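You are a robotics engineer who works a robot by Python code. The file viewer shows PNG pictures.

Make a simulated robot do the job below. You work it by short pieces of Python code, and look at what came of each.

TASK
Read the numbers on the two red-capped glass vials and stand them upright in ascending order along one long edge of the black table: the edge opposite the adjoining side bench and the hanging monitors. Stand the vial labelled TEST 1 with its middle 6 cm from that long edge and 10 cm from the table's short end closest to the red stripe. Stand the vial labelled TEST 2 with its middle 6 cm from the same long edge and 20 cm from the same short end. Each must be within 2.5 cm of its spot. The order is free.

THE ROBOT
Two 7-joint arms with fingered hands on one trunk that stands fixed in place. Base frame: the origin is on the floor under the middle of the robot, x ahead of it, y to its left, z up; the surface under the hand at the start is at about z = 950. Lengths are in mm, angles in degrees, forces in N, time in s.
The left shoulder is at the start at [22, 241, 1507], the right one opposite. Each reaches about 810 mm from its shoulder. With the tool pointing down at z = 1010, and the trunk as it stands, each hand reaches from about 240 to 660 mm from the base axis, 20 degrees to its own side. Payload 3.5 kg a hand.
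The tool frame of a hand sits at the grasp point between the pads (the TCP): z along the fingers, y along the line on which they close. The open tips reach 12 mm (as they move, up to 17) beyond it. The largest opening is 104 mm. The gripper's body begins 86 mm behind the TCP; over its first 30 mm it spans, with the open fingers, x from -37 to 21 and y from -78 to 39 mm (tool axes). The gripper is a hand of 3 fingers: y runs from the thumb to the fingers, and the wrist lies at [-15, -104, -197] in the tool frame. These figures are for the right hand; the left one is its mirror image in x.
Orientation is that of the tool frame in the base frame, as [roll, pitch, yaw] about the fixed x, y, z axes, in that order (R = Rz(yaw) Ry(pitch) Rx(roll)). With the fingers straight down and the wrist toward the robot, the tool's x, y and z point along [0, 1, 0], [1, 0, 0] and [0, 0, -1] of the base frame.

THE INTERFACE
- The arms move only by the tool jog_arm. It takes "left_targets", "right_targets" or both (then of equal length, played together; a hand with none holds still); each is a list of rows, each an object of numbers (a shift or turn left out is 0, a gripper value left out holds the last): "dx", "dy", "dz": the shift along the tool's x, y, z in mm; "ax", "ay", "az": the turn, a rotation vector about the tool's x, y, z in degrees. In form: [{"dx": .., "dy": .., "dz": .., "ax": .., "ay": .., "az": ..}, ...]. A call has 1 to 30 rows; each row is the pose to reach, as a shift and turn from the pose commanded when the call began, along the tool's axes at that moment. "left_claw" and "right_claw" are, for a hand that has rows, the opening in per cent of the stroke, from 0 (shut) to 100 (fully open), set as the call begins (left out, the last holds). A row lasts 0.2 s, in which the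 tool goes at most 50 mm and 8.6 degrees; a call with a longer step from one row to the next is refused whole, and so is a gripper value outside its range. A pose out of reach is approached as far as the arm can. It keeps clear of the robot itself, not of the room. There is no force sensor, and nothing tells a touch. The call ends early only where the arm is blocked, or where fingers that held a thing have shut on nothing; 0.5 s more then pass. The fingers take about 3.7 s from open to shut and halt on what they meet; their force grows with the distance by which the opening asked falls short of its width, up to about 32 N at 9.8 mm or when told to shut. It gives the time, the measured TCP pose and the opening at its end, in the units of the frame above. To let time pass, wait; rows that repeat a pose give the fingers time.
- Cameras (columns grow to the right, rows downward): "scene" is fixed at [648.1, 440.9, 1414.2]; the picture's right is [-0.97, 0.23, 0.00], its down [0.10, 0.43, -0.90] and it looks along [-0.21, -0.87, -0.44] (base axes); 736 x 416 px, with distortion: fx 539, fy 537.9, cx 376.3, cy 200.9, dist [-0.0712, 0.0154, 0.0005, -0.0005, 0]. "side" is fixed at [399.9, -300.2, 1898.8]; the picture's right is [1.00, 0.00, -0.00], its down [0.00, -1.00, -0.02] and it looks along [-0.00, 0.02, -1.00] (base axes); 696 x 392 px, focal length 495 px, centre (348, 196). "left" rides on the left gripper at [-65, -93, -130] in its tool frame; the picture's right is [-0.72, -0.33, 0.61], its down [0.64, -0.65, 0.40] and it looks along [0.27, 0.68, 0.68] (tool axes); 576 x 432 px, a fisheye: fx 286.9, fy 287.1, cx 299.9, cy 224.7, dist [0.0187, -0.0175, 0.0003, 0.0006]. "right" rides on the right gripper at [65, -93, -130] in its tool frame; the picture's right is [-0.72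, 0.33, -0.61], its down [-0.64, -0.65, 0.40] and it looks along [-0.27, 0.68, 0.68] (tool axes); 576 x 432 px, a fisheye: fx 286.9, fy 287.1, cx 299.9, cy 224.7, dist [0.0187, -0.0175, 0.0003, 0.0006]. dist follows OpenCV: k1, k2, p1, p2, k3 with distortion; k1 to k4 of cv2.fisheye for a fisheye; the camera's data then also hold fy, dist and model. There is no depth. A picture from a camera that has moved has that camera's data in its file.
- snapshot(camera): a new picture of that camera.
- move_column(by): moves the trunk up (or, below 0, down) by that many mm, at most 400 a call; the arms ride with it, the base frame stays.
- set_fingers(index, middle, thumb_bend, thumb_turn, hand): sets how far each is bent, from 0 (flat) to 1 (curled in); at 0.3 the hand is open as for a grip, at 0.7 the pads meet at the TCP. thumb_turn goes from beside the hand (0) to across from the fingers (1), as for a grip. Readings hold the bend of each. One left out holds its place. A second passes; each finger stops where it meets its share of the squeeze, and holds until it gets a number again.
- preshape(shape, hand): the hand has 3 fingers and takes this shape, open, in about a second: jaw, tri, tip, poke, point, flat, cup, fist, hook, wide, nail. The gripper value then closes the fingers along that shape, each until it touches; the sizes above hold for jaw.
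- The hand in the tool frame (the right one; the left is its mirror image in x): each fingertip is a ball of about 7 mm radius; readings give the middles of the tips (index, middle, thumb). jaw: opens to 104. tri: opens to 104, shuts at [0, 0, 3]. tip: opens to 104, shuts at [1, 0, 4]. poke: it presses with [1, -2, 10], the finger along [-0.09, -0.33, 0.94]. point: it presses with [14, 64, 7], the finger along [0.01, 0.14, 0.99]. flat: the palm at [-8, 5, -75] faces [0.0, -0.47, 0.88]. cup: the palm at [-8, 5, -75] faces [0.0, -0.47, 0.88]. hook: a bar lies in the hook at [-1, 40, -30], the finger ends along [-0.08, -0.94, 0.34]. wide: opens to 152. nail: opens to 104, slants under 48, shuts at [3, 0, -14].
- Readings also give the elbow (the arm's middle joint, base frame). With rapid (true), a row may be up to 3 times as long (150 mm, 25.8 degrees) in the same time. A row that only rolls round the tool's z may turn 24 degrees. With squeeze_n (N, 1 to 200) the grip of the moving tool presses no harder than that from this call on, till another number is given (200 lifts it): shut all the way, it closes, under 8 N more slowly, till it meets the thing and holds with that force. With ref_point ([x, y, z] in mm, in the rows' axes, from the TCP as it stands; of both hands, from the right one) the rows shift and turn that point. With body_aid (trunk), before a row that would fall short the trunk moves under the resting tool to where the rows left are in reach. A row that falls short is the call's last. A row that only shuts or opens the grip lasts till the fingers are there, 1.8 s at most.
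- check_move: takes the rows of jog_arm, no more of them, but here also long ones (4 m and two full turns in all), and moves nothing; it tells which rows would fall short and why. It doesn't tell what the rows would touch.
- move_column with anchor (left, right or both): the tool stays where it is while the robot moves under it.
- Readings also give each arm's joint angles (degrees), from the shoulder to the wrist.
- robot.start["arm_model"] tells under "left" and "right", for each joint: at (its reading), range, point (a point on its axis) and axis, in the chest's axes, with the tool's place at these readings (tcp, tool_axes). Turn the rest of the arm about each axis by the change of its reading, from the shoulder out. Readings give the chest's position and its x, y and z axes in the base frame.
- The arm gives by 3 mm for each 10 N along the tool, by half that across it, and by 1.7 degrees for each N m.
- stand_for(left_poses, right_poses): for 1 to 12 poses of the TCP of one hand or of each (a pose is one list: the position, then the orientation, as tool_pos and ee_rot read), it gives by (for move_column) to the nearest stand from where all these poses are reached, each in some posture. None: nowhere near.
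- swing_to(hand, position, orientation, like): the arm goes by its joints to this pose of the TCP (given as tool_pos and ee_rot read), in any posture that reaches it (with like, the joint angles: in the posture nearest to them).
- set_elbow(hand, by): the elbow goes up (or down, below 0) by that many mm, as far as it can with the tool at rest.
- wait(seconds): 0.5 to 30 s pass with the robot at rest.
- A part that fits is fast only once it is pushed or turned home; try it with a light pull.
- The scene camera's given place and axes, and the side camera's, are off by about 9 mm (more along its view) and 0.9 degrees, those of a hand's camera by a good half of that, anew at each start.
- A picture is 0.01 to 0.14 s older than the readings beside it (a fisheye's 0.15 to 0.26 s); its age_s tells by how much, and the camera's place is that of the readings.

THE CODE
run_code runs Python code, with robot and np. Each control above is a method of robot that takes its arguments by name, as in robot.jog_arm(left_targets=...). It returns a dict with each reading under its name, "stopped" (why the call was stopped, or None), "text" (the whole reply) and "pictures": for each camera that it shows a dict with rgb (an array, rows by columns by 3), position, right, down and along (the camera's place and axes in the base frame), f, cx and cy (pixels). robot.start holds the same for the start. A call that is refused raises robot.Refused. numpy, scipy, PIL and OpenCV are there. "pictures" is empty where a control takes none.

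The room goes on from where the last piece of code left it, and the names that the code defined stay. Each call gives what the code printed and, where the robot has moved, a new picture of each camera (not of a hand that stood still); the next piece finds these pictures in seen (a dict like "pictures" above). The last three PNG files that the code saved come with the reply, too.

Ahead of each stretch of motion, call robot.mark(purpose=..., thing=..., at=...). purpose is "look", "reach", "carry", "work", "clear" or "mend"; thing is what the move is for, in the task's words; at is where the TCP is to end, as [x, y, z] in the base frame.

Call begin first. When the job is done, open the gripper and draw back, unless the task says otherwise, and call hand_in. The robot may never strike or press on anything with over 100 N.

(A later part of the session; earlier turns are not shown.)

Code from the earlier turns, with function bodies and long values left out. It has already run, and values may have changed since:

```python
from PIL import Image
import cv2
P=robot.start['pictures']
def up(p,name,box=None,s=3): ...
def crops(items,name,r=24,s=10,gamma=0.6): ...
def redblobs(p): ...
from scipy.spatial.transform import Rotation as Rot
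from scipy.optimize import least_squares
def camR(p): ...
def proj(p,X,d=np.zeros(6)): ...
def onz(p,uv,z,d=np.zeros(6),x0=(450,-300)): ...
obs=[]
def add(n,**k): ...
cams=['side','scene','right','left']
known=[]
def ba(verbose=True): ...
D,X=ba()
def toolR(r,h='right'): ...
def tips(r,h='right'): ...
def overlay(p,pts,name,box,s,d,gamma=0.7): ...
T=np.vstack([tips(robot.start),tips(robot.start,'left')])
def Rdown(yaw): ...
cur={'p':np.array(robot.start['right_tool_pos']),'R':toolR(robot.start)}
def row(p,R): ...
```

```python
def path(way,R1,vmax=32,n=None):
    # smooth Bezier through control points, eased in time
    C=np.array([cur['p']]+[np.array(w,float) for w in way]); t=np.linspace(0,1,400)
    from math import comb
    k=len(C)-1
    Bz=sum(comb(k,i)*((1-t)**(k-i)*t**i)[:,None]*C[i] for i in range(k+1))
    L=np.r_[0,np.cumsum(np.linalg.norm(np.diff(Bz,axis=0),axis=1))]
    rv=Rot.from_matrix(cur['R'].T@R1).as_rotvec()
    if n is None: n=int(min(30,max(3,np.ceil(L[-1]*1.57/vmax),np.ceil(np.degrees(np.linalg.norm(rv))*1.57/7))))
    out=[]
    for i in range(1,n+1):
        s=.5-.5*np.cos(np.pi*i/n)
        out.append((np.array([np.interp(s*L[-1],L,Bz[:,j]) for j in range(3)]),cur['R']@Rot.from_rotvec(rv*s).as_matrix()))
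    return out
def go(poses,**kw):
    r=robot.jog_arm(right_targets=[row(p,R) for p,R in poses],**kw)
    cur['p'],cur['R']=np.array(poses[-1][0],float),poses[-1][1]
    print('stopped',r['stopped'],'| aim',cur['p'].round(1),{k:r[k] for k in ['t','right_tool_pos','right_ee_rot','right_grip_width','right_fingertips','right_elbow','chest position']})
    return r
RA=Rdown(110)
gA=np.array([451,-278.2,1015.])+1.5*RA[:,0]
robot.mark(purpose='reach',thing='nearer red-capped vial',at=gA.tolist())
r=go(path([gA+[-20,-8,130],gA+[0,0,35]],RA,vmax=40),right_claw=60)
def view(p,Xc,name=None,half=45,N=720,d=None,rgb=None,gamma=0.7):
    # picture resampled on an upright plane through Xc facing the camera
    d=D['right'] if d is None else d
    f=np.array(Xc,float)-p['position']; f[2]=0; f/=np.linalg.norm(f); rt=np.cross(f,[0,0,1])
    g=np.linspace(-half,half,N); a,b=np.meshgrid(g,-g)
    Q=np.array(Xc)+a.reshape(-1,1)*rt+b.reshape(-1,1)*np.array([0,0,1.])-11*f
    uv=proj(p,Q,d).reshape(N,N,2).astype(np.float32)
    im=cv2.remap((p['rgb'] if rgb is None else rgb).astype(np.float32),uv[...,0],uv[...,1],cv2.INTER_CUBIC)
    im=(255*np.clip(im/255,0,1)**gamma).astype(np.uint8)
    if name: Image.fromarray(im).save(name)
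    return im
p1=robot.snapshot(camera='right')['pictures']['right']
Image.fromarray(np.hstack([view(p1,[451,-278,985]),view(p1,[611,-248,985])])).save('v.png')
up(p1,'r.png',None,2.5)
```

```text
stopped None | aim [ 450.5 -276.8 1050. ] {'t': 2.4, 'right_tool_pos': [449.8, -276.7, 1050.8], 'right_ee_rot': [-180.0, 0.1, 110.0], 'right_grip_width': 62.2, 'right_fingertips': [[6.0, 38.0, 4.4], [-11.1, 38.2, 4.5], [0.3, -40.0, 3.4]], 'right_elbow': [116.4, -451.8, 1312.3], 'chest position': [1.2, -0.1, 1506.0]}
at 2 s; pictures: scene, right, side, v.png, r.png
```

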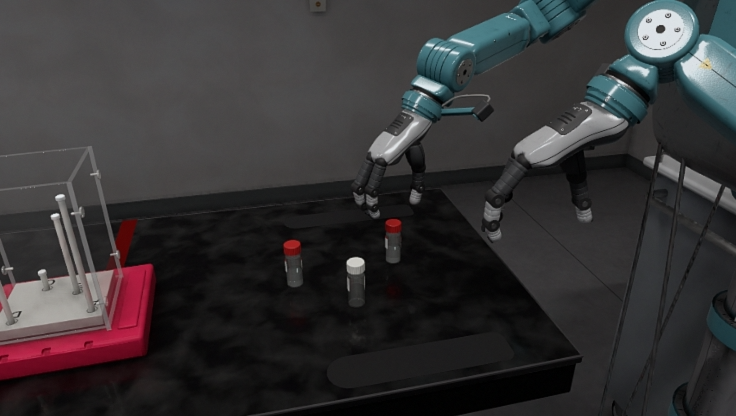

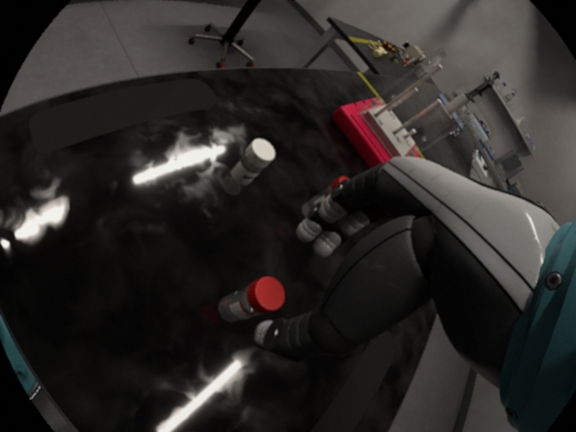

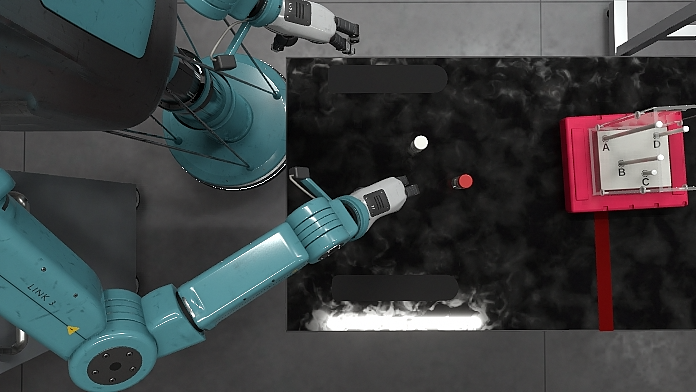

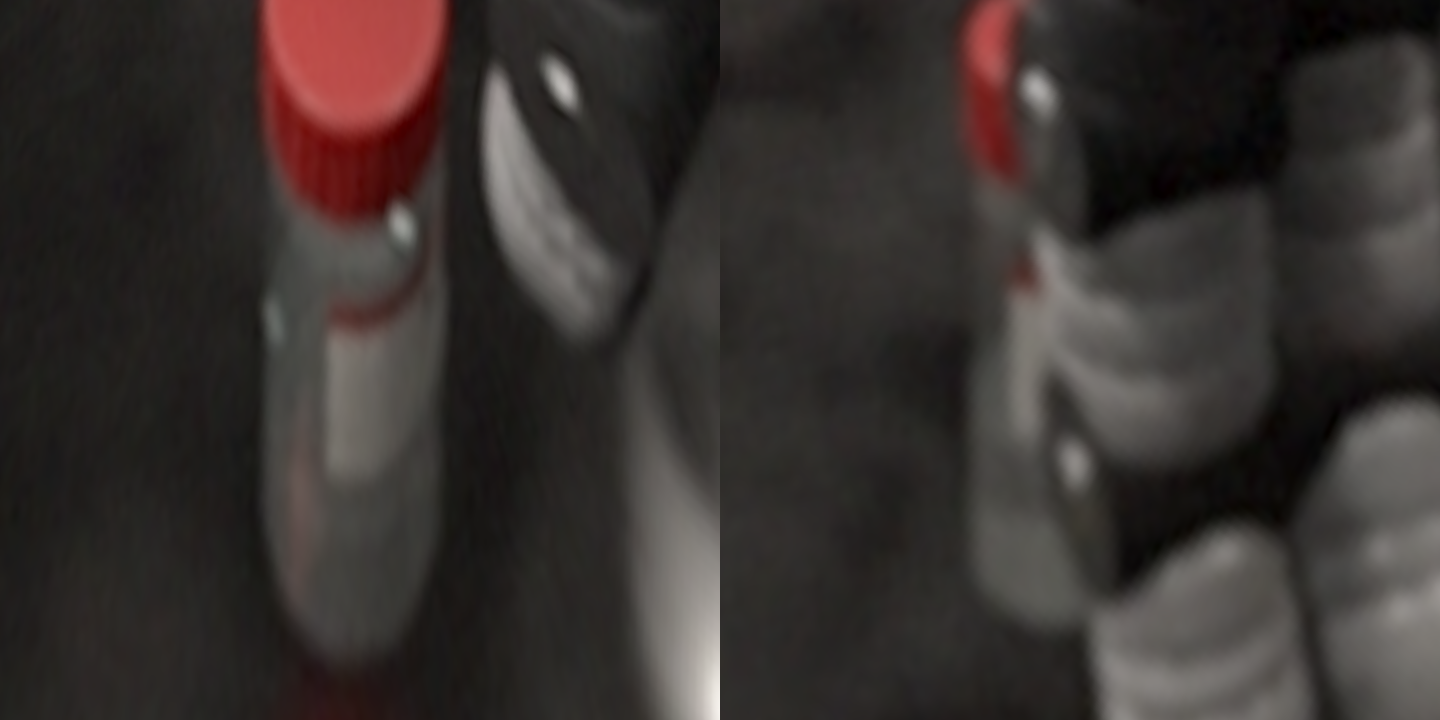

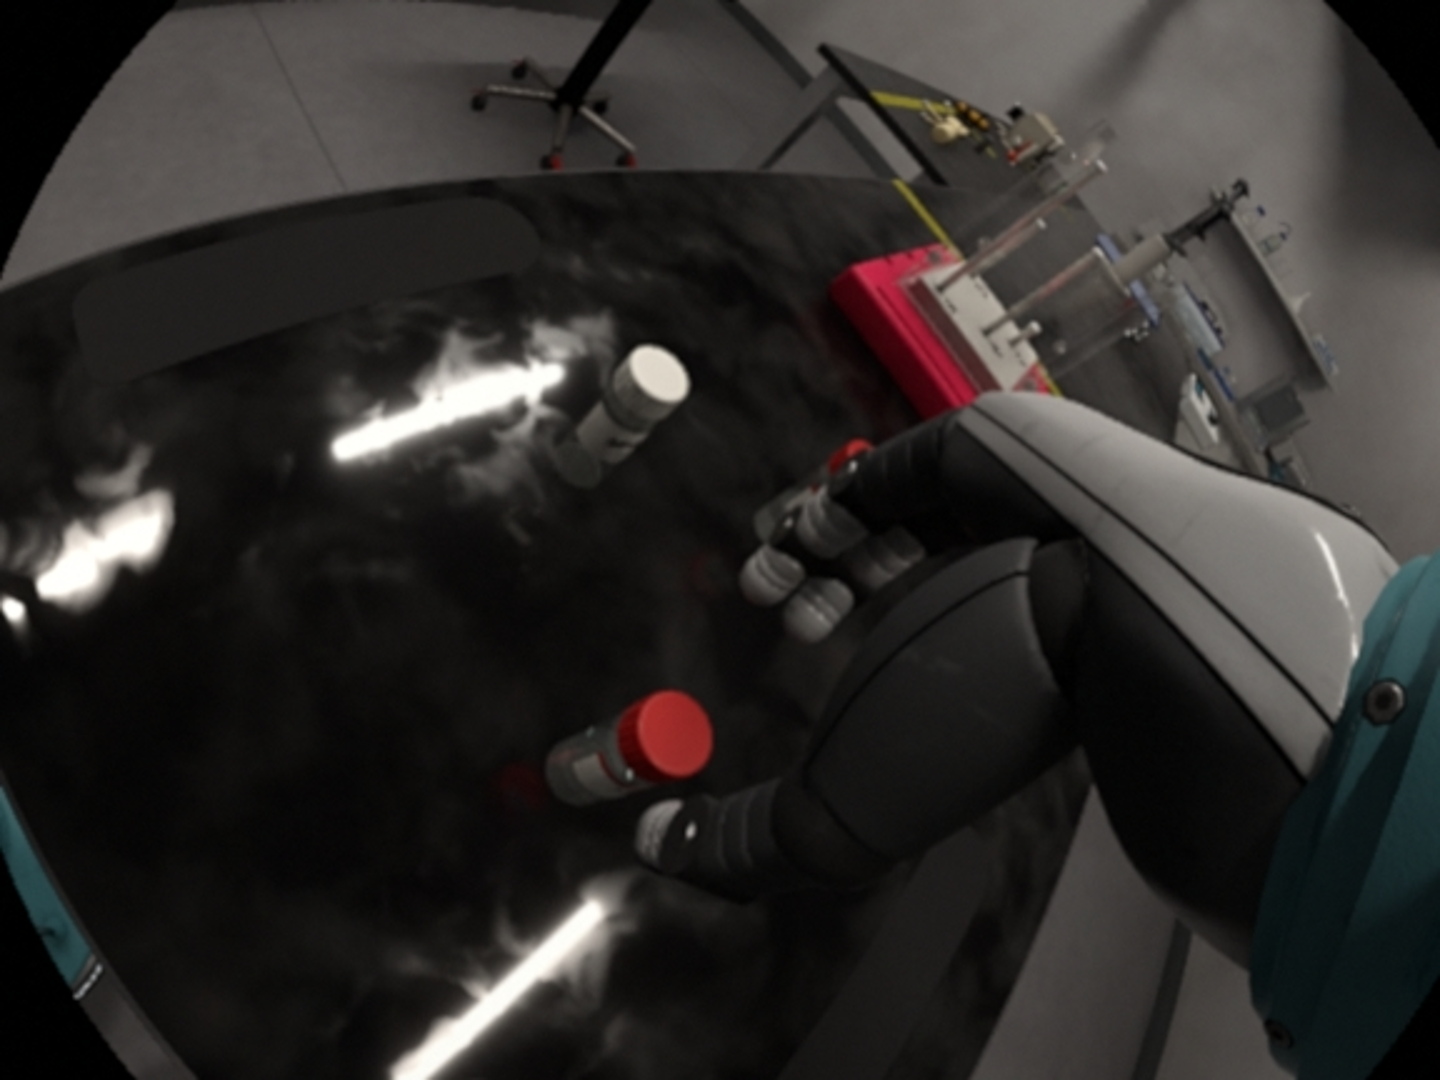

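```python
print(r['right_joint angles'])
for nm,p in [('A',(451,-278,1015)),('B',(611,-248,1015)),('T1',(380,-472,1015)),('T2',(480,-472,1015))]:
  for yaw in (150,165,180,195,210):
    c=robot.check_move(right_targets=[row(np.array(p)+[0,0,35],Rdown(yaw)),row(p,Rdown(yaw))])
    print(nm,yaw,c['text'].split('\n')[0])
Image.fromarray(np.hstack([view(p1,[531,-178,985],N=540),view(P['right'],[451,-278,985],N=540),view(P['right'],[611,-248,985],N=540)])).save('v.png')
crops([(p1,(268,294)),(p1,(262,151))],'d.png',r=24,s=8,gamma=1)
```

```text
[20.4, 48.3, -42.9, 95.8, 38.8, -44.8, 17.2]
A 150 every row is in reach
A 165 every row is in reach
A 180 every row is in reach
A 195 every row is in reach
A 210 right hand would fall short: row 2 (row 2: the arm is stretched; short by 7.0 mm and 0.0 degrees; the last pose is in reach with the trunk moved by -100.0 mm; with body_aid the robot looks for a place from which the rows are in reach)
B 150 right hand would fall short: row 1, 2 (row 1: the arm is stretched; short by 26.0 mm and 7.0 degrees; the last pose is in reach with the trunk moved by -250.0 mm; with body_aid the robot looks for a place from which the rows are in reach)
B 165 right hand would fall short: row 1, 2 (row 1: the arm is stretched; short by 42.0 mm and 14.0 degrees; the last pose is in reach with the trunk moved by -200.0 mm; with body_aid the robot looks for a place from which the rows are in reach)
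B 180 right hand would fall short: row 1, 2 (row 1: the arm is stretched; short by 55.0 mm and 23.0 degrees; the last pose is in reach with the trunk moved by -300.0 mm; with body_aid the robot looks for a place from which the rows are in reach)
B 195 right hand would fall short: row 1, 2 (row 1: the arm is stretched; short by 64.0 mm and 33.0 degrees; the last pose is in reach with the trunk moved by -350.0 mm; with body_aid the robot looks for a place from which the rows are in reach)
B 210 right hand would fall short: row 1, 2 (row 1: the arm is stretched; short by 72.0 mm and 44.0 degrees; no clear posture reaches the last pose from here; with body_aid the robot looks for a place from which the rows are in reach)
T1 150 every row is in reach
T1 165 every row is in reach
T1 180 every row is in reach
T1 195 right hand would fall short: row 2 (row 2: the arm is stretched; short by 24.0 mm and 0.0 degrees; the last pose is in reach with the trunk moved by -150.0 mm; with body_aid the robot looks for a place from which the rows are in reach)
T1 210 right hand would fall short: row 1, 2 (row 1: the arm is stretched; short by 6.0 mm and 3.0 degrees; the last pose is in reach with the trunk moved by -150.0 mm; with body_aid the robot looks for a place from which the rows are in reach)
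T2 150 right hand would fall short: row 1, 2 (row 1: the arm is stretched; short by 8.0 mm and 2.0 degrees; the last pose is in reach with the trunk moved by -50.0 mm; with body_aid the robot looks for a place from which the rows are in reach)
T2 165 right hand would fall short: row 1, 2 (row 1: the arm is stretched; short by 30.0 mm and 8.0 degrees; the last pose is in reach with the trunk moved by -250.0 mm; with body_aid the robot looks for a place from which the rows are in reach)
T2 180 right hand would fall short: row 1, 2 (row 1: the arm is stretched; short by 47.0 mm and 17.0 degrees; the last pose is in reach with the trunk moved by -200.0 mm; with body_aid the robot looks for a place from which the rows are in reach)
T2 195 right hand would fall short: row 1, 2 (row 1: the arm is stretched; short by 61.0 mm and 25.0 degrees; the last pose is in reach with the trunk moved by -250.0 mm; with body_aid the robot looks for a place from which the rows are in reach)
T2 210 right hand would fall short: row 1, 2 (row 1: the arm is stretched; short by 73.0 mm and 36.0 degrees; the last pose is in reach with the trunk moved by -300.0 mm; with body_aid the robot looks for a place from which the rows are in reach)
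at 2 s; pictures: scene, side, v.png, d.png
```

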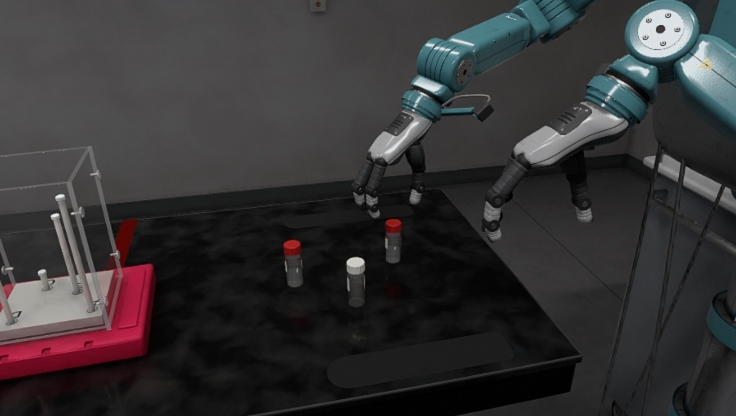

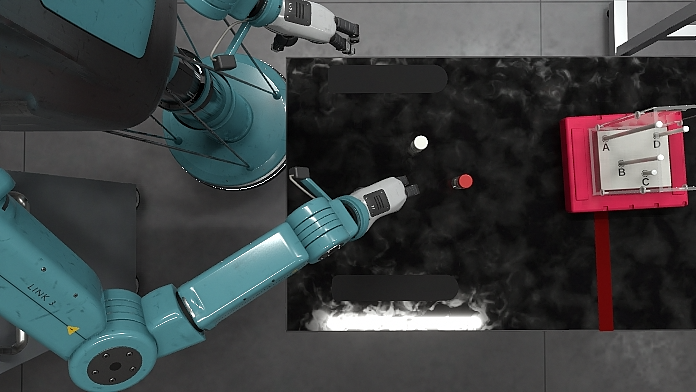

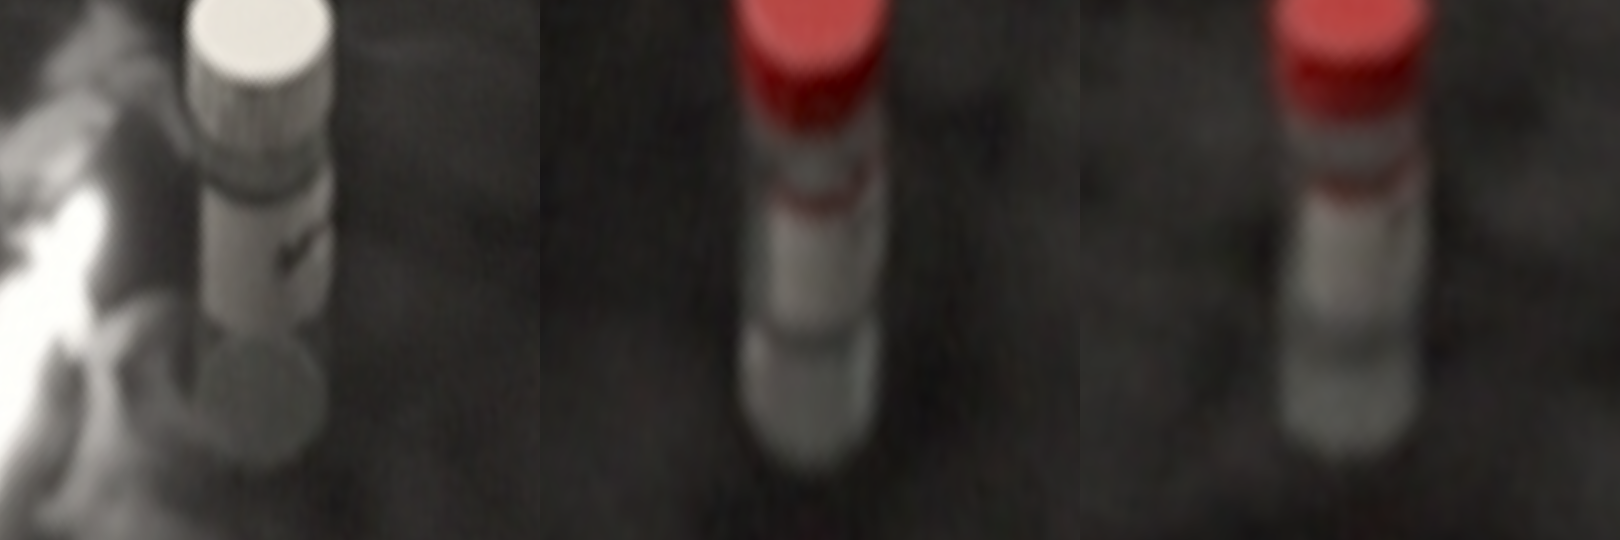

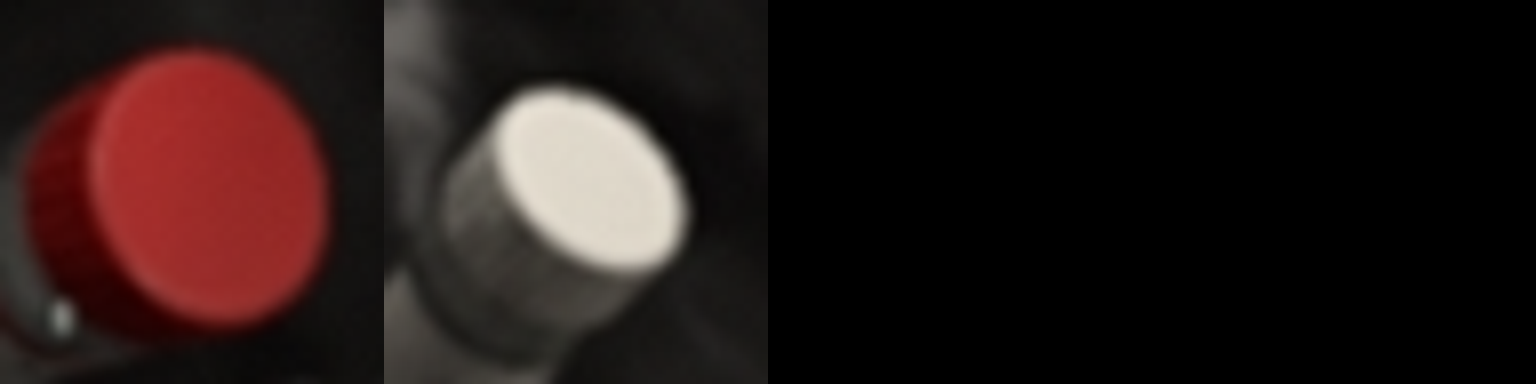

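```python
obs.append(('A','right',p1,np.array((269.6,292.9)))); obs.append(('W','right',p1,np.array((263.25,148.5))))
D,X=ba()
RA=Rdown(190)
gA=np.r_[X['A'][:2],X['A'][2]-5]+1.5*RA[:,0]
assert np.linalg.norm(gA-[451,-278,1015])<6
robot.mark(purpose='reach',thing='nearer red-capped vial',at=gA.tolist())
n=16; poses=[]
for i in range(1,n+1):
    t=i/n
    s=np.interp(t,np.linspace(0,1,n+1),np.r_[0,np.cumsum([3,6,8,8,8,8,8,8,8,7,5,3,0,0,0,0])]/80)
    h=np.interp(t,np.linspace(0,1,n+1),np.r_[0,np.cumsum([.3,.5,.7,.8,1,1,1.2,1.5,2,2.5,3,4,5,5,4.5,2])]/35)
    poses.append((np.r_[cur['p'][:2]+s*(gA-cur['p'])[:2],cur['p'][2]+h*(gA[2]-cur['p'][2])],Rdown(110+80*s)))
c=robot.check_move(right_targets=[row(*q) for q in poses]); print(c['text'])
if c['text'].startswith('every row'):
    r=go(poses)
    p2=robot.snapshot(camera='right')['pictures']['right']
    Image.fromarray(np.hstack([view(p2,np.r_[X['A'][:2],985]),view(p2,np.r_[X['B'][:2],985])])).save('v.png')
    up(p2,'r.png',None,2.5)
    up(robot.snapshot(camera='scene')['pictures']['scene'],'s.png',(330,170,460,280),8)
```

```text
cost 8.6553344214189
side [-0.47 -1.44 -8.28  0.31 -0.    0.05]
scene [ 2.87  0.17  3.53  0.59 -0.05  0.1 ]
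right [ 2.67  1.56 -2.9  -0.37 -0.55 -0.08]
left [ 3.51  1.17  1.63 -0.24  0.19 -0.11]
A [ 448.1 -279.9 1019.4] [2.3 2.  2.7]
B [ 608.3 -249.5 1019.5] [3.  2.2 2.7]
CL [275.3  -3.  950.3] [2.  2.2 3.1]
CR [ 276.9 -534.6  950.3] [2.7 3.5 3.3]
W [ 528.1 -179.5 1019.5] [2.6 1.9 2.6]
every row is in reach
right fingertips at the last pose, as now bent (base frame): [[434.0, -245.0, 1012.0], [451.0, -242.0, 1012.0], [453.0, -320.0, 1013.0]]
stopped None | aim [ 446.6 -280.2 1014.4] {'t': 5.9, 'right_tool_pos': [445.1, -280.6, 1016.7], 'right_ee_rot': [180.0, 0.1, -170.0], 'right_grip_width': 62.2, 'right_fingertips': [[6.0, 38.0, 4.4], [-11.1, 38.2, 4.5], [0.3, -40.0, 3.4]], 'right_elbow': [225.4, -377.3, 1327.1], 'chest position': [1.2, -0.1, 1506.0]}
at 6 s; pictures: scene, right, side, v.png, r.png, s.png
```

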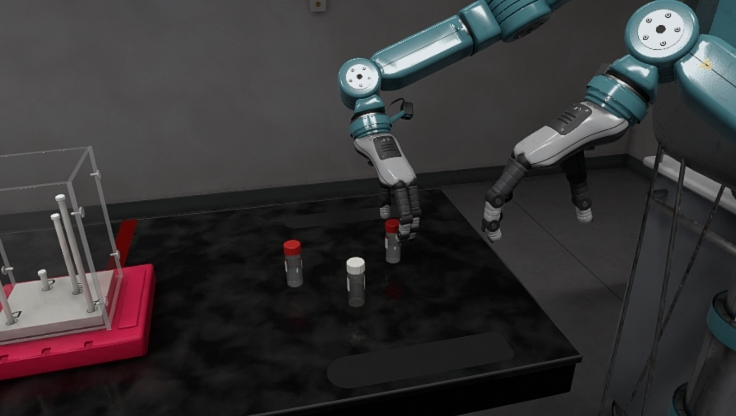

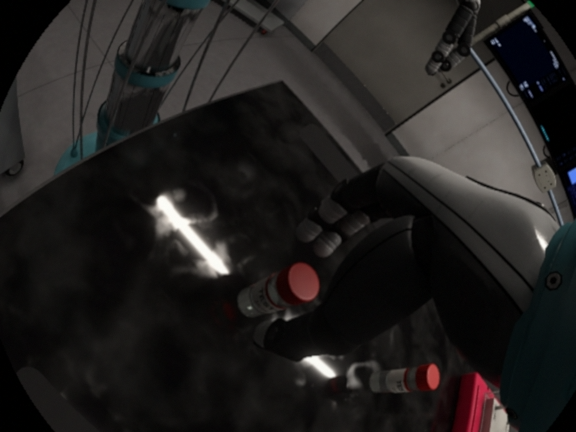

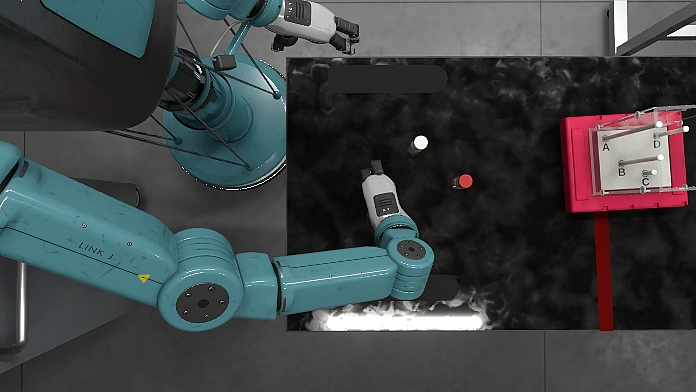

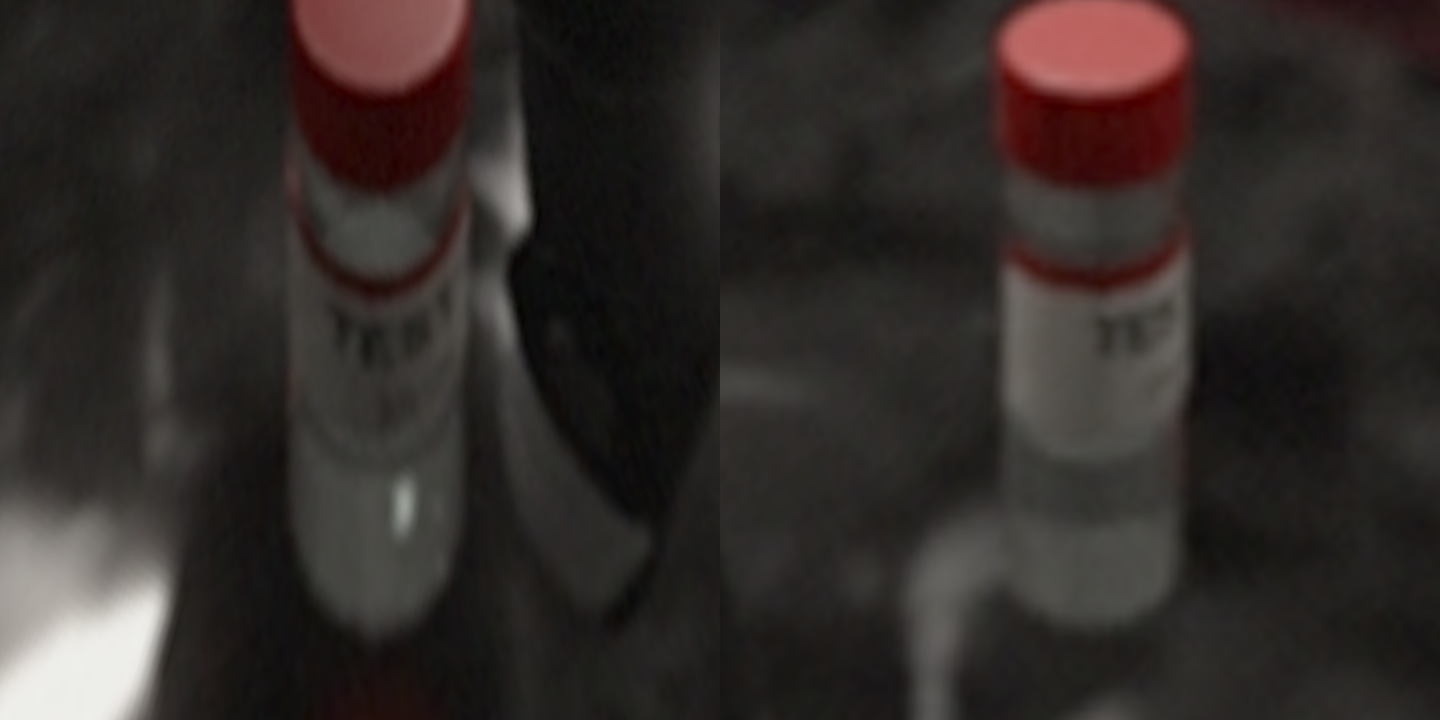

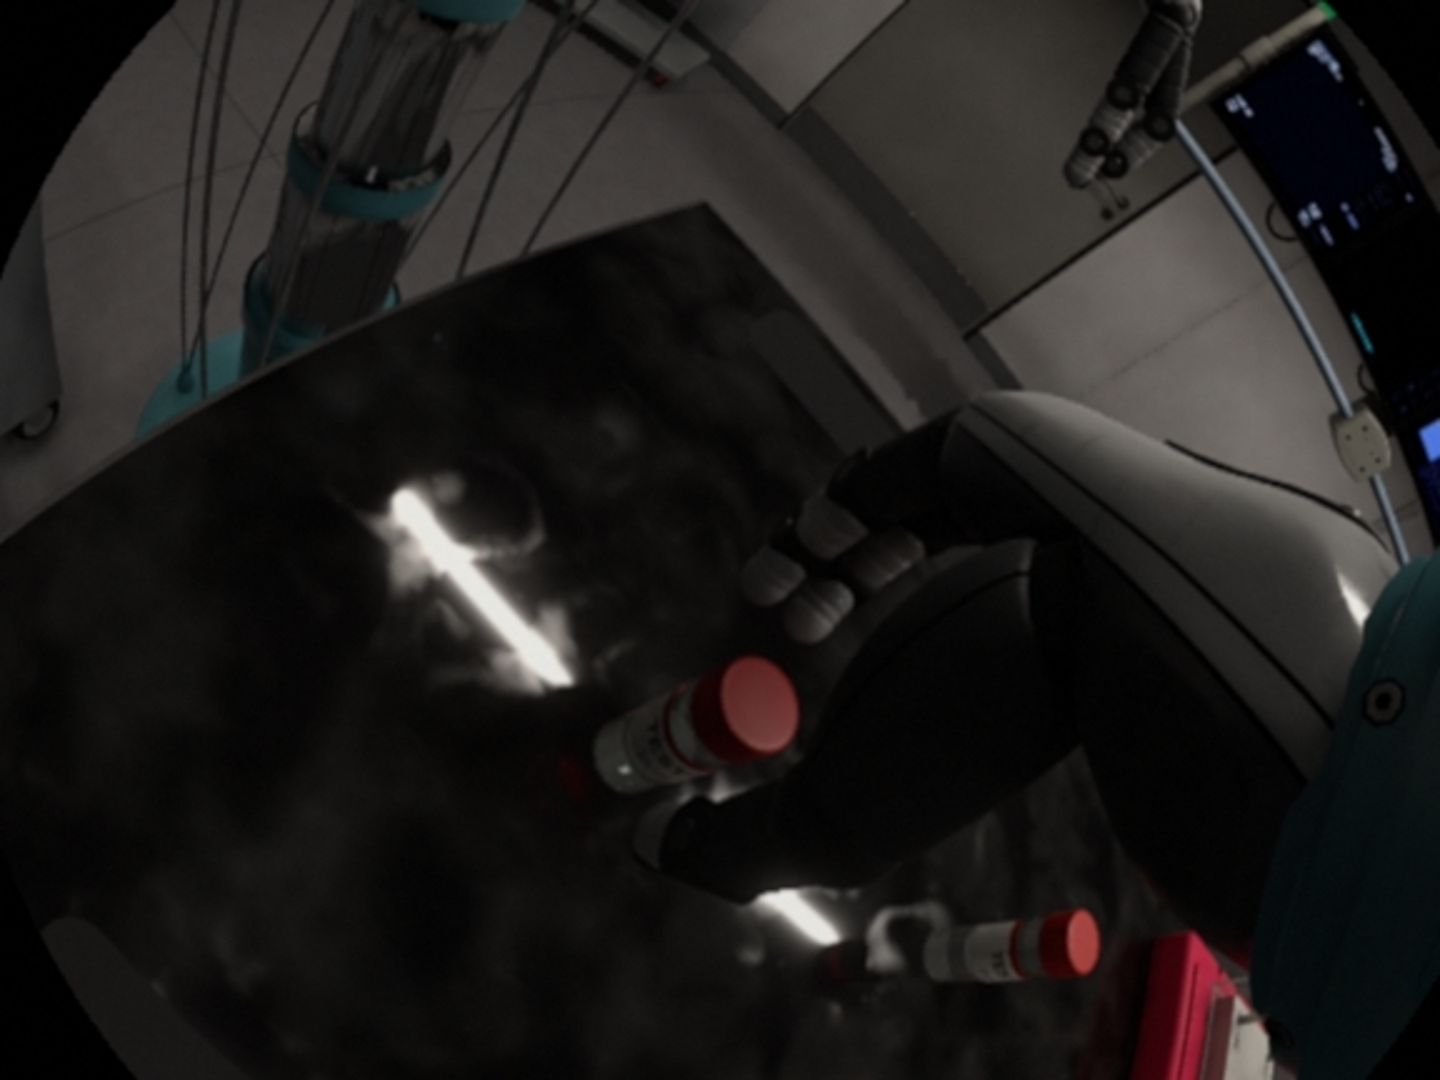

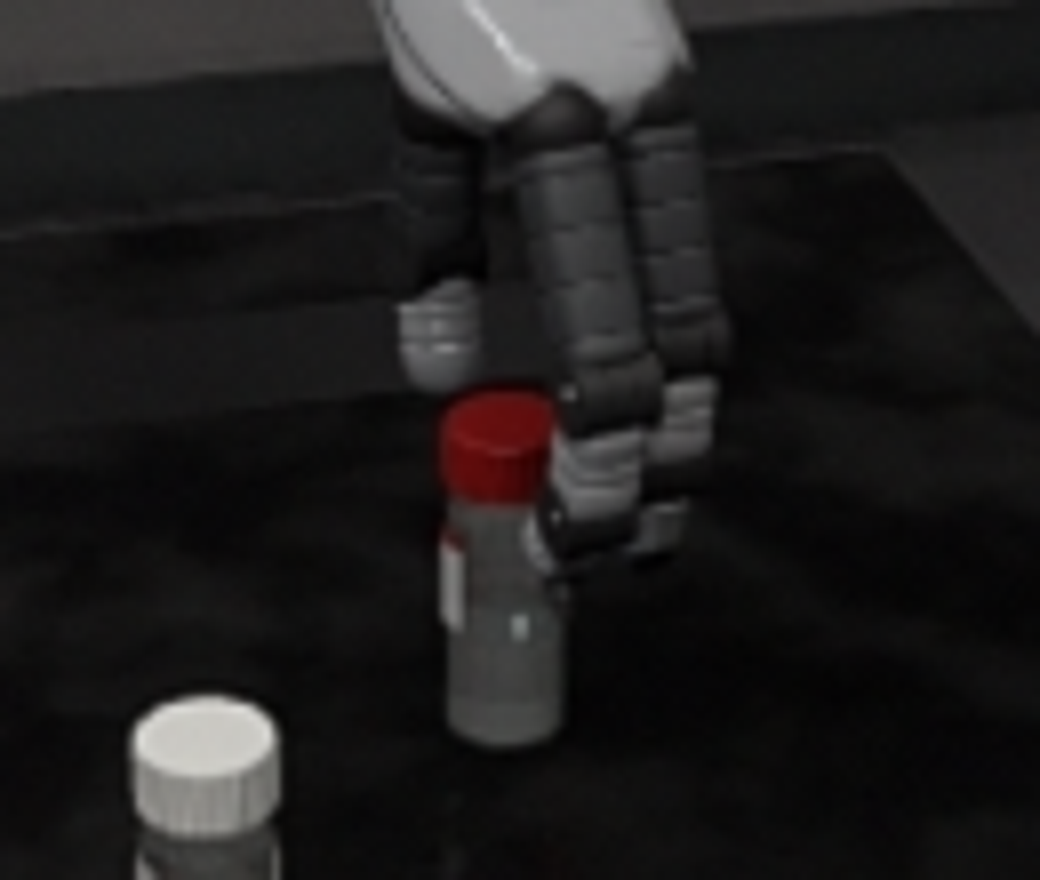

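```python
def avg(cam,n=12):
    ps=[robot.snapshot(camera=cam)['pictures'][cam] for _ in range(n)]
    q=dict(ps[-1]); A=np.array([p['rgb'] for p in ps],float); q['f32']=A.mean(0).astype(np.float32); q['rgb']=q['f32'].round().astype(np.uint8)
    print('noise',A.std(0).mean()); return q
p2=avg('right')
crops([(p2,(303,282)),(p2,(432,377)),(p2,(282,81))],'d.png',r=24,s=8,gamma=0.8)
im=np.clip(p2['f32'][255:330,230:325]*3,0,255).astype(np.uint8)
Image.fromarray(im).resize((95*12,75*12),Image.BICUBIC).rotate(68,Image.BICUBIC,expand=True).save('v.png')
```

```text
noise 2.304712372316093
at 6 s; pictures: d.png, v.png
```

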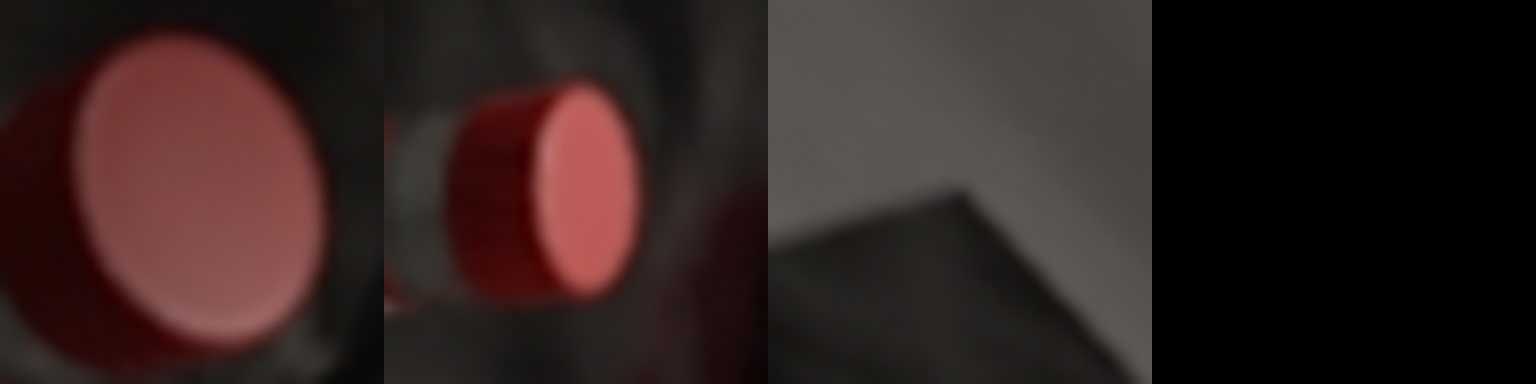

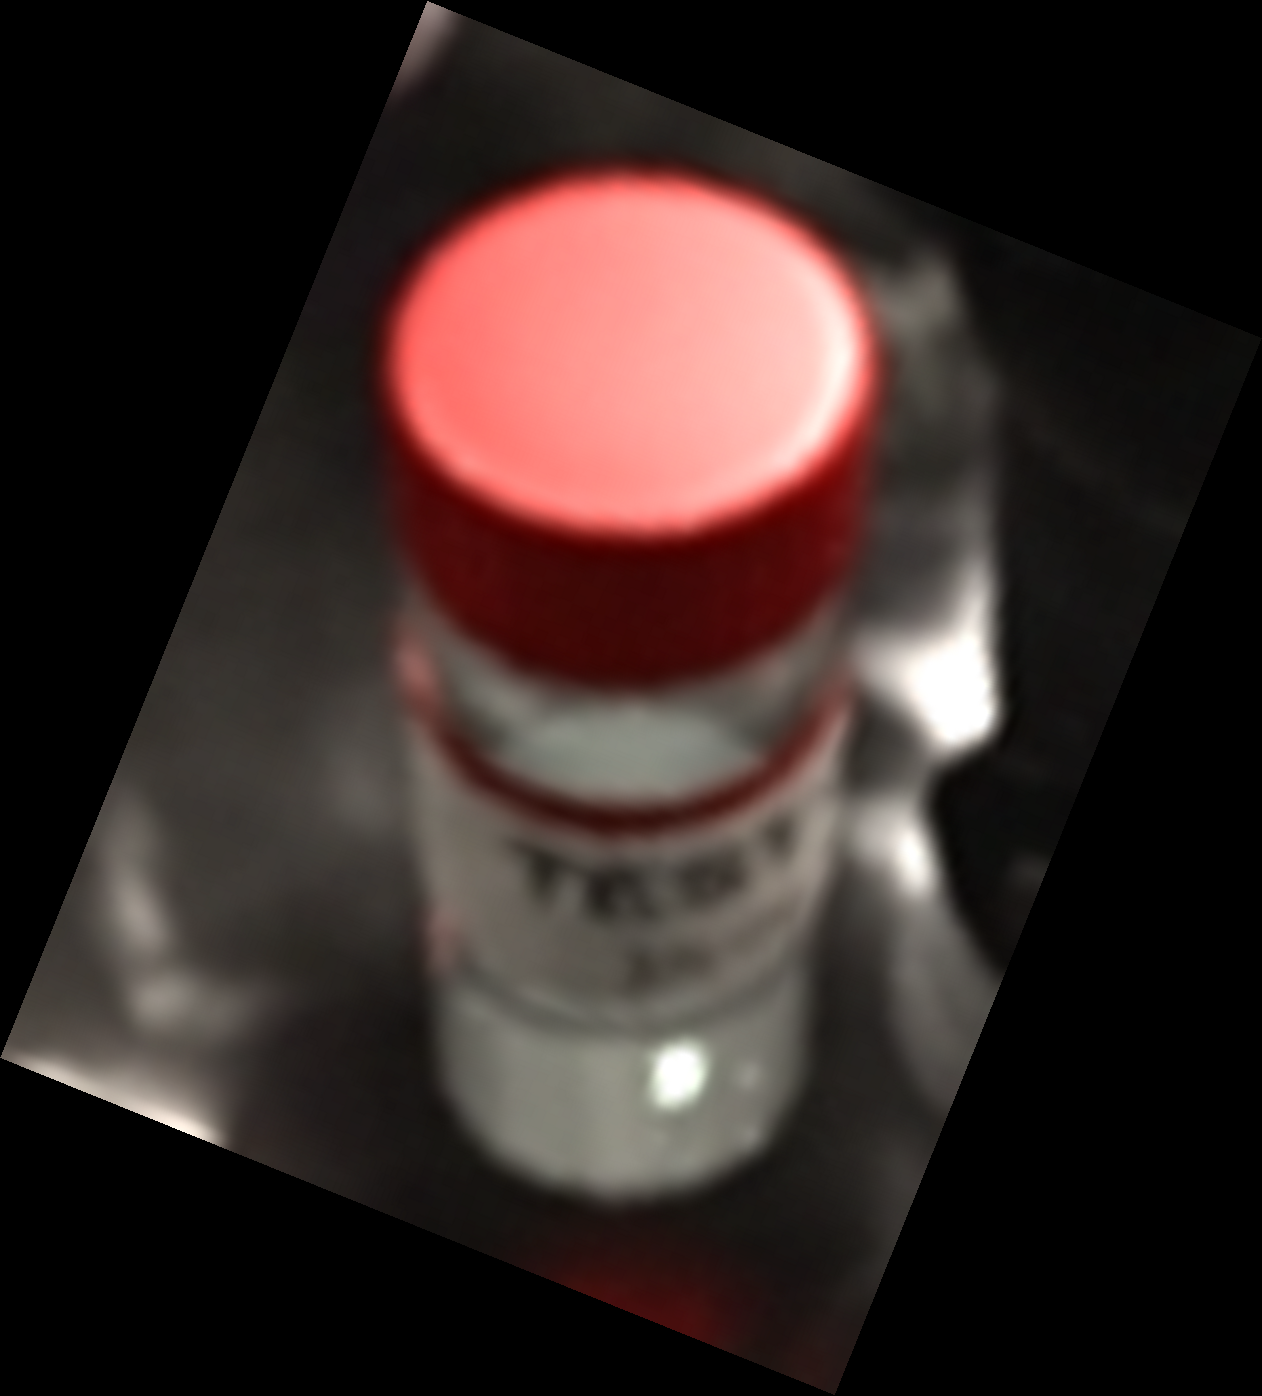

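```python
for n_,uv in [('A',(303.6,281.0)),('B',(432.75,376.1)),('CL',(281.75,79.4))]: obs.append((n_,'right',p2,np.array(uv)))
D,X=ba()
for n_,c,p,uv in obs[-5:]: print(n_,c,(proj(p,X[n_],D[c])-uv).round(1))
s=robot.snapshot(camera='right'); print(s['text'])
print('A in tool',toolR(r).T@(X['A']-r['right_tool_pos']), p2['position'], np.array(r['right_tool_pos'])+toolR(r)@[65,-93,-130])
def ring(c,rad,z,n=24): 
    a=np.linspace(0,2*np.pi,n,endpoint=False); return np.c_[c[0]+rad*np.cos(a),c[1]+rad*np.sin(a),np.full(n,z)]
overlay(p2,np.vstack([tips(r),ring(X['A'],12.2,X['A'][2]),ring(X['A'],12.2,X['A'][2]-12),ring(X['A'],11,950)]),'a.png',(220,200,370,360),7,D['right'],0.5)
def unwrap(p,c,z0,z1,a0,a1,d,rad=11.2,s=20,R=np.eye(3),gain=None):
    a=np.radians(np.linspace(a0,a1,int(np.radians(a1-a0)*rad*s))); z=np.linspace(z1,z0,int((z1-z0)*s)); A_,Z=np.meshgrid(a,z)
    Q=np.array(c)+np.c_[rad*np.cos(A_).ravel(),rad*np.sin(A_).ravel(),Z.ravel()]@R.T
    uv=proj(p,Q,d).reshape(*A_.shape,2).astype(np.float32)
    im=cv2.remap(p['f32'],uv[...,0],uv[...,1],cv2.INTER_CUBIC)
    return np.clip(im*(gain or 230/np.percentile(im,90)),0,255).astype(np.uint8)
Image.fromarray(unwrap(p2,X['A'],-48,-15,160,340,D['right'])).save('u.png')
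for p,yaw in [((420,-230,1155),40),((420,-230,1155),30),((430,-220,1155),40),((400,-240,1150),30)]:
    rows=[row(np.array(cur['p'])+(np.array(p)-cur['p'])*t,Rdown(190+(yaw-190)*t)) for t in np.linspace(.1,1,10)]
    print(p,yaw,robot.check_move(right_targets=rows)['text'],proj(P['left'],np.array(p)-[0,0,25],D['left']))
```

```text
cost 9.494957529276885
side [ 0.05 -1.84 -9.31  0.33  0.05 -0.05]
scene [ 2.53  1.3   1.46  0.57 -0.12  0.03]
right [ 2.52  0.27 -2.44 -0.39 -0.57 -0.2 ]
left [ 2.9   1.35  2.84 -0.3   0.16 -0.15]
A [ 449.7 -279.1 1018.3] [0.4 0.4 2.3]
B [ 610.1 -248.4 1018.2] [1.  0.8 2.3]
CL [276.   -1.9 949.2] [1.2 1.7 2.6]
CR [ 278.4 -534.8  949.2] [1.5 1.8 2.7]
W [ 529.6 -178.2 1018.5] [0.8 0.7 2.3]
A right [ 0.2 -0.1]
W right [0.4 0.2]
A right [-0.1 -0.1]
B right [0.2 0. ]
CL right [0. 0.]
taken
A in tool [-4.80698269  0.66177591 -1.58360784] [ 396.4 -383.5 1145.8] [ 397.0134284  -383.51363489 1146.58635565]
(420, -230, 1155) 40 every row is in reach
right fingertips at the last pose, as now bent (base frame): [[449.0, -256.0, 1152.0], [436.0, -267.0, 1152.0], [395.0, -201.0, 1153.0]] [446.3859397   38.59347711]
(420, -230, 1155) 30 every row is in reach
right fingertips at the last pose, as now bent (base frame): [[444.0, -261.0, 1152.0], [430.0, -270.0, 1152.0], [401.0, -197.0, 1153.0]] [446.3859397   38.59347711]
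(430, -220, 1155) 40 every row is in reach
right fingertips at the last pose, as now bent (base frame): [[459.0, -247.0, 1152.0], [446.0, -257.0, 1152.0], [405.0, -191.0, 1153.0]] [429.48748352  42.34347737]
(400, -240, 1150) 30 every row is in reach
right fingertips at the last pose, as now bent (base frame): [[424.0, -271.0, 1147.0], [410.0, -279.0, 1147.0], [381.0, -207.0, 1148.0]] [475.26435929  43.8105832 ]
at 6 s; pictures: scene, side, a.png, u.png
```

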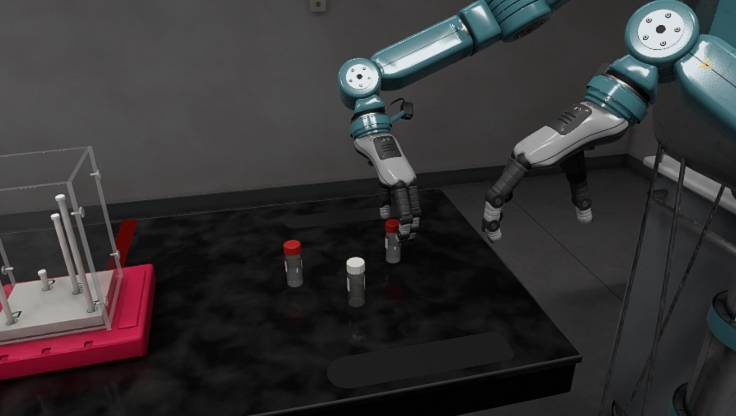

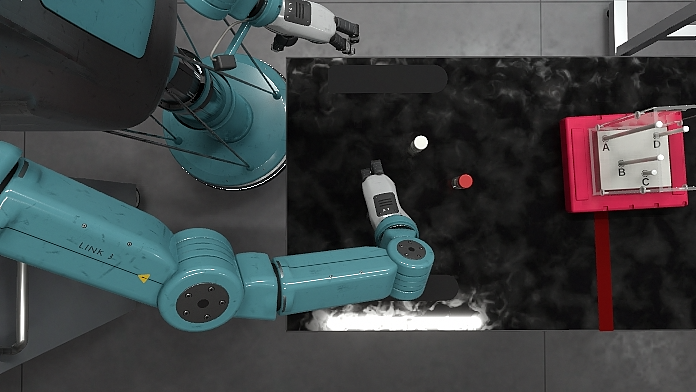

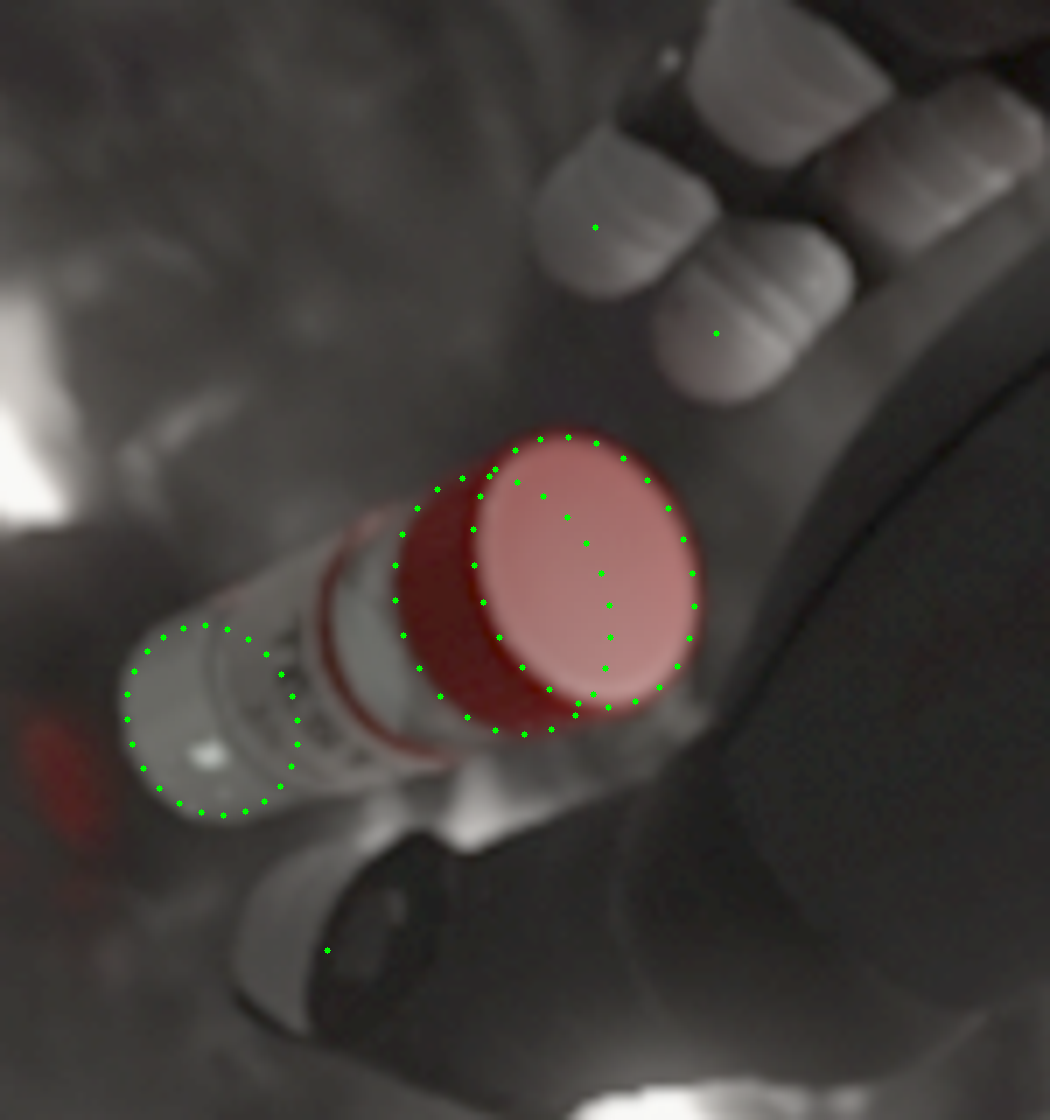

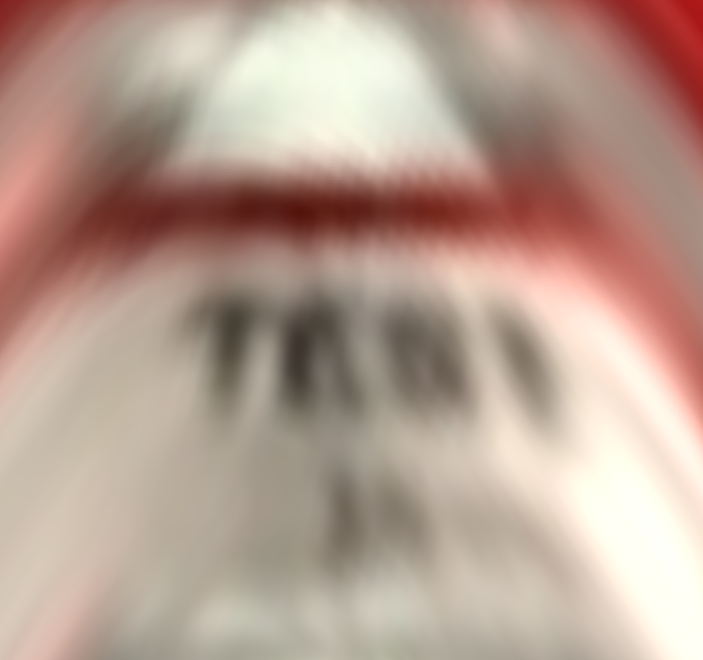

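```python
g=cur['p']-2.5*cur['R'][:,0]+1.0*cur['R'][:,1]+[0,0,-1.5]
robot.mark(purpose='reach',thing='nearer red-capped vial',at=g.tolist())
r=go([(g,cur['R'])]*2,right_claw=0,squeeze_n=12)
print(r['text'])
p3=avg('right',4)
overlay(p3,np.vstack([tips(r),ring(X['A'],12.2,X['A'][2]),ring(X['A'],11,950)]),'a.png',(220,200,370,360),7,D['right'],0.5)
up(robot.snapshot(camera='scene')['pictures']['scene'],'s.png',(330,170,460,280),8)
```

```text
stopped None | aim [ 448.9 -278.8 1012.9] {'t': 6.7, 'right_tool_pos': [448.8, -280.6, 1014.8], 'right_ee_rot': [-179.9, 0.1, -170.0], 'right_grip_width': 46.4, 'right_fingertips': [[6.0, 28.6, 3.5], [-11.2, 29.3, 3.9], [0.1, -30.8, 3.3]], 'right_elbow': [231.0, -372.2, 1329.6], 'chest position': [1.2, -0.2, 1506.0]}
t: 6.7
left_tool_pos: [343.5, -41.0, 1126.8]
left_ee_rot: [-180.0, -0.1, 90.0]
left_grip_width: 103.7
left_shape: jaw
left_bend: [0.3, 0.3, 0.3, 0.97]
left_fingertips: [[-6.2, 58.1, 3.3], [10.4, 59.5, 3.3], [0.1, -58.7, 1.3]]
left_joint angles: [16.6, -2.0, -58.6, 107.5, -18.8, -97.5, 54.1]
left_elbow: [122.2, 208.7, 1223.3]
right_tool_pos: [448.8, -280.6, 1014.8]
right_ee_rot: [-179.9, 0.1, -170.0]
right_grip_width: 46.4
right_shape: jaw
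right_bend: [0.53, 0.53, 0.51, 1.0]
right_fingertips: [[6.0, 28.6, 3.5], [-11.2, 29.3, 3.9], [0.1, -30.8, 3.3]]
right_joint angles: [45.9, 30.5, -53.6, 40.6, 95.7, -76.3, -107.8]
right_elbow: [231.0, -372.2, 1329.6]
right joints allow a turn about the tool's z of: [240.0, -10.0]
trunk travel left (down, up): [-601.0, 153.0]
chest position: [1.2, -0.2, 1506.0]
chest axes: [[1.0, 0.0, -0.0054], [0.0, 1.0, 0.0], [0.0054, 0.0, 1.0]]
noise 1.5217835548871153
at 8 s; pictures: scene, right, side, a.png, s.png
```

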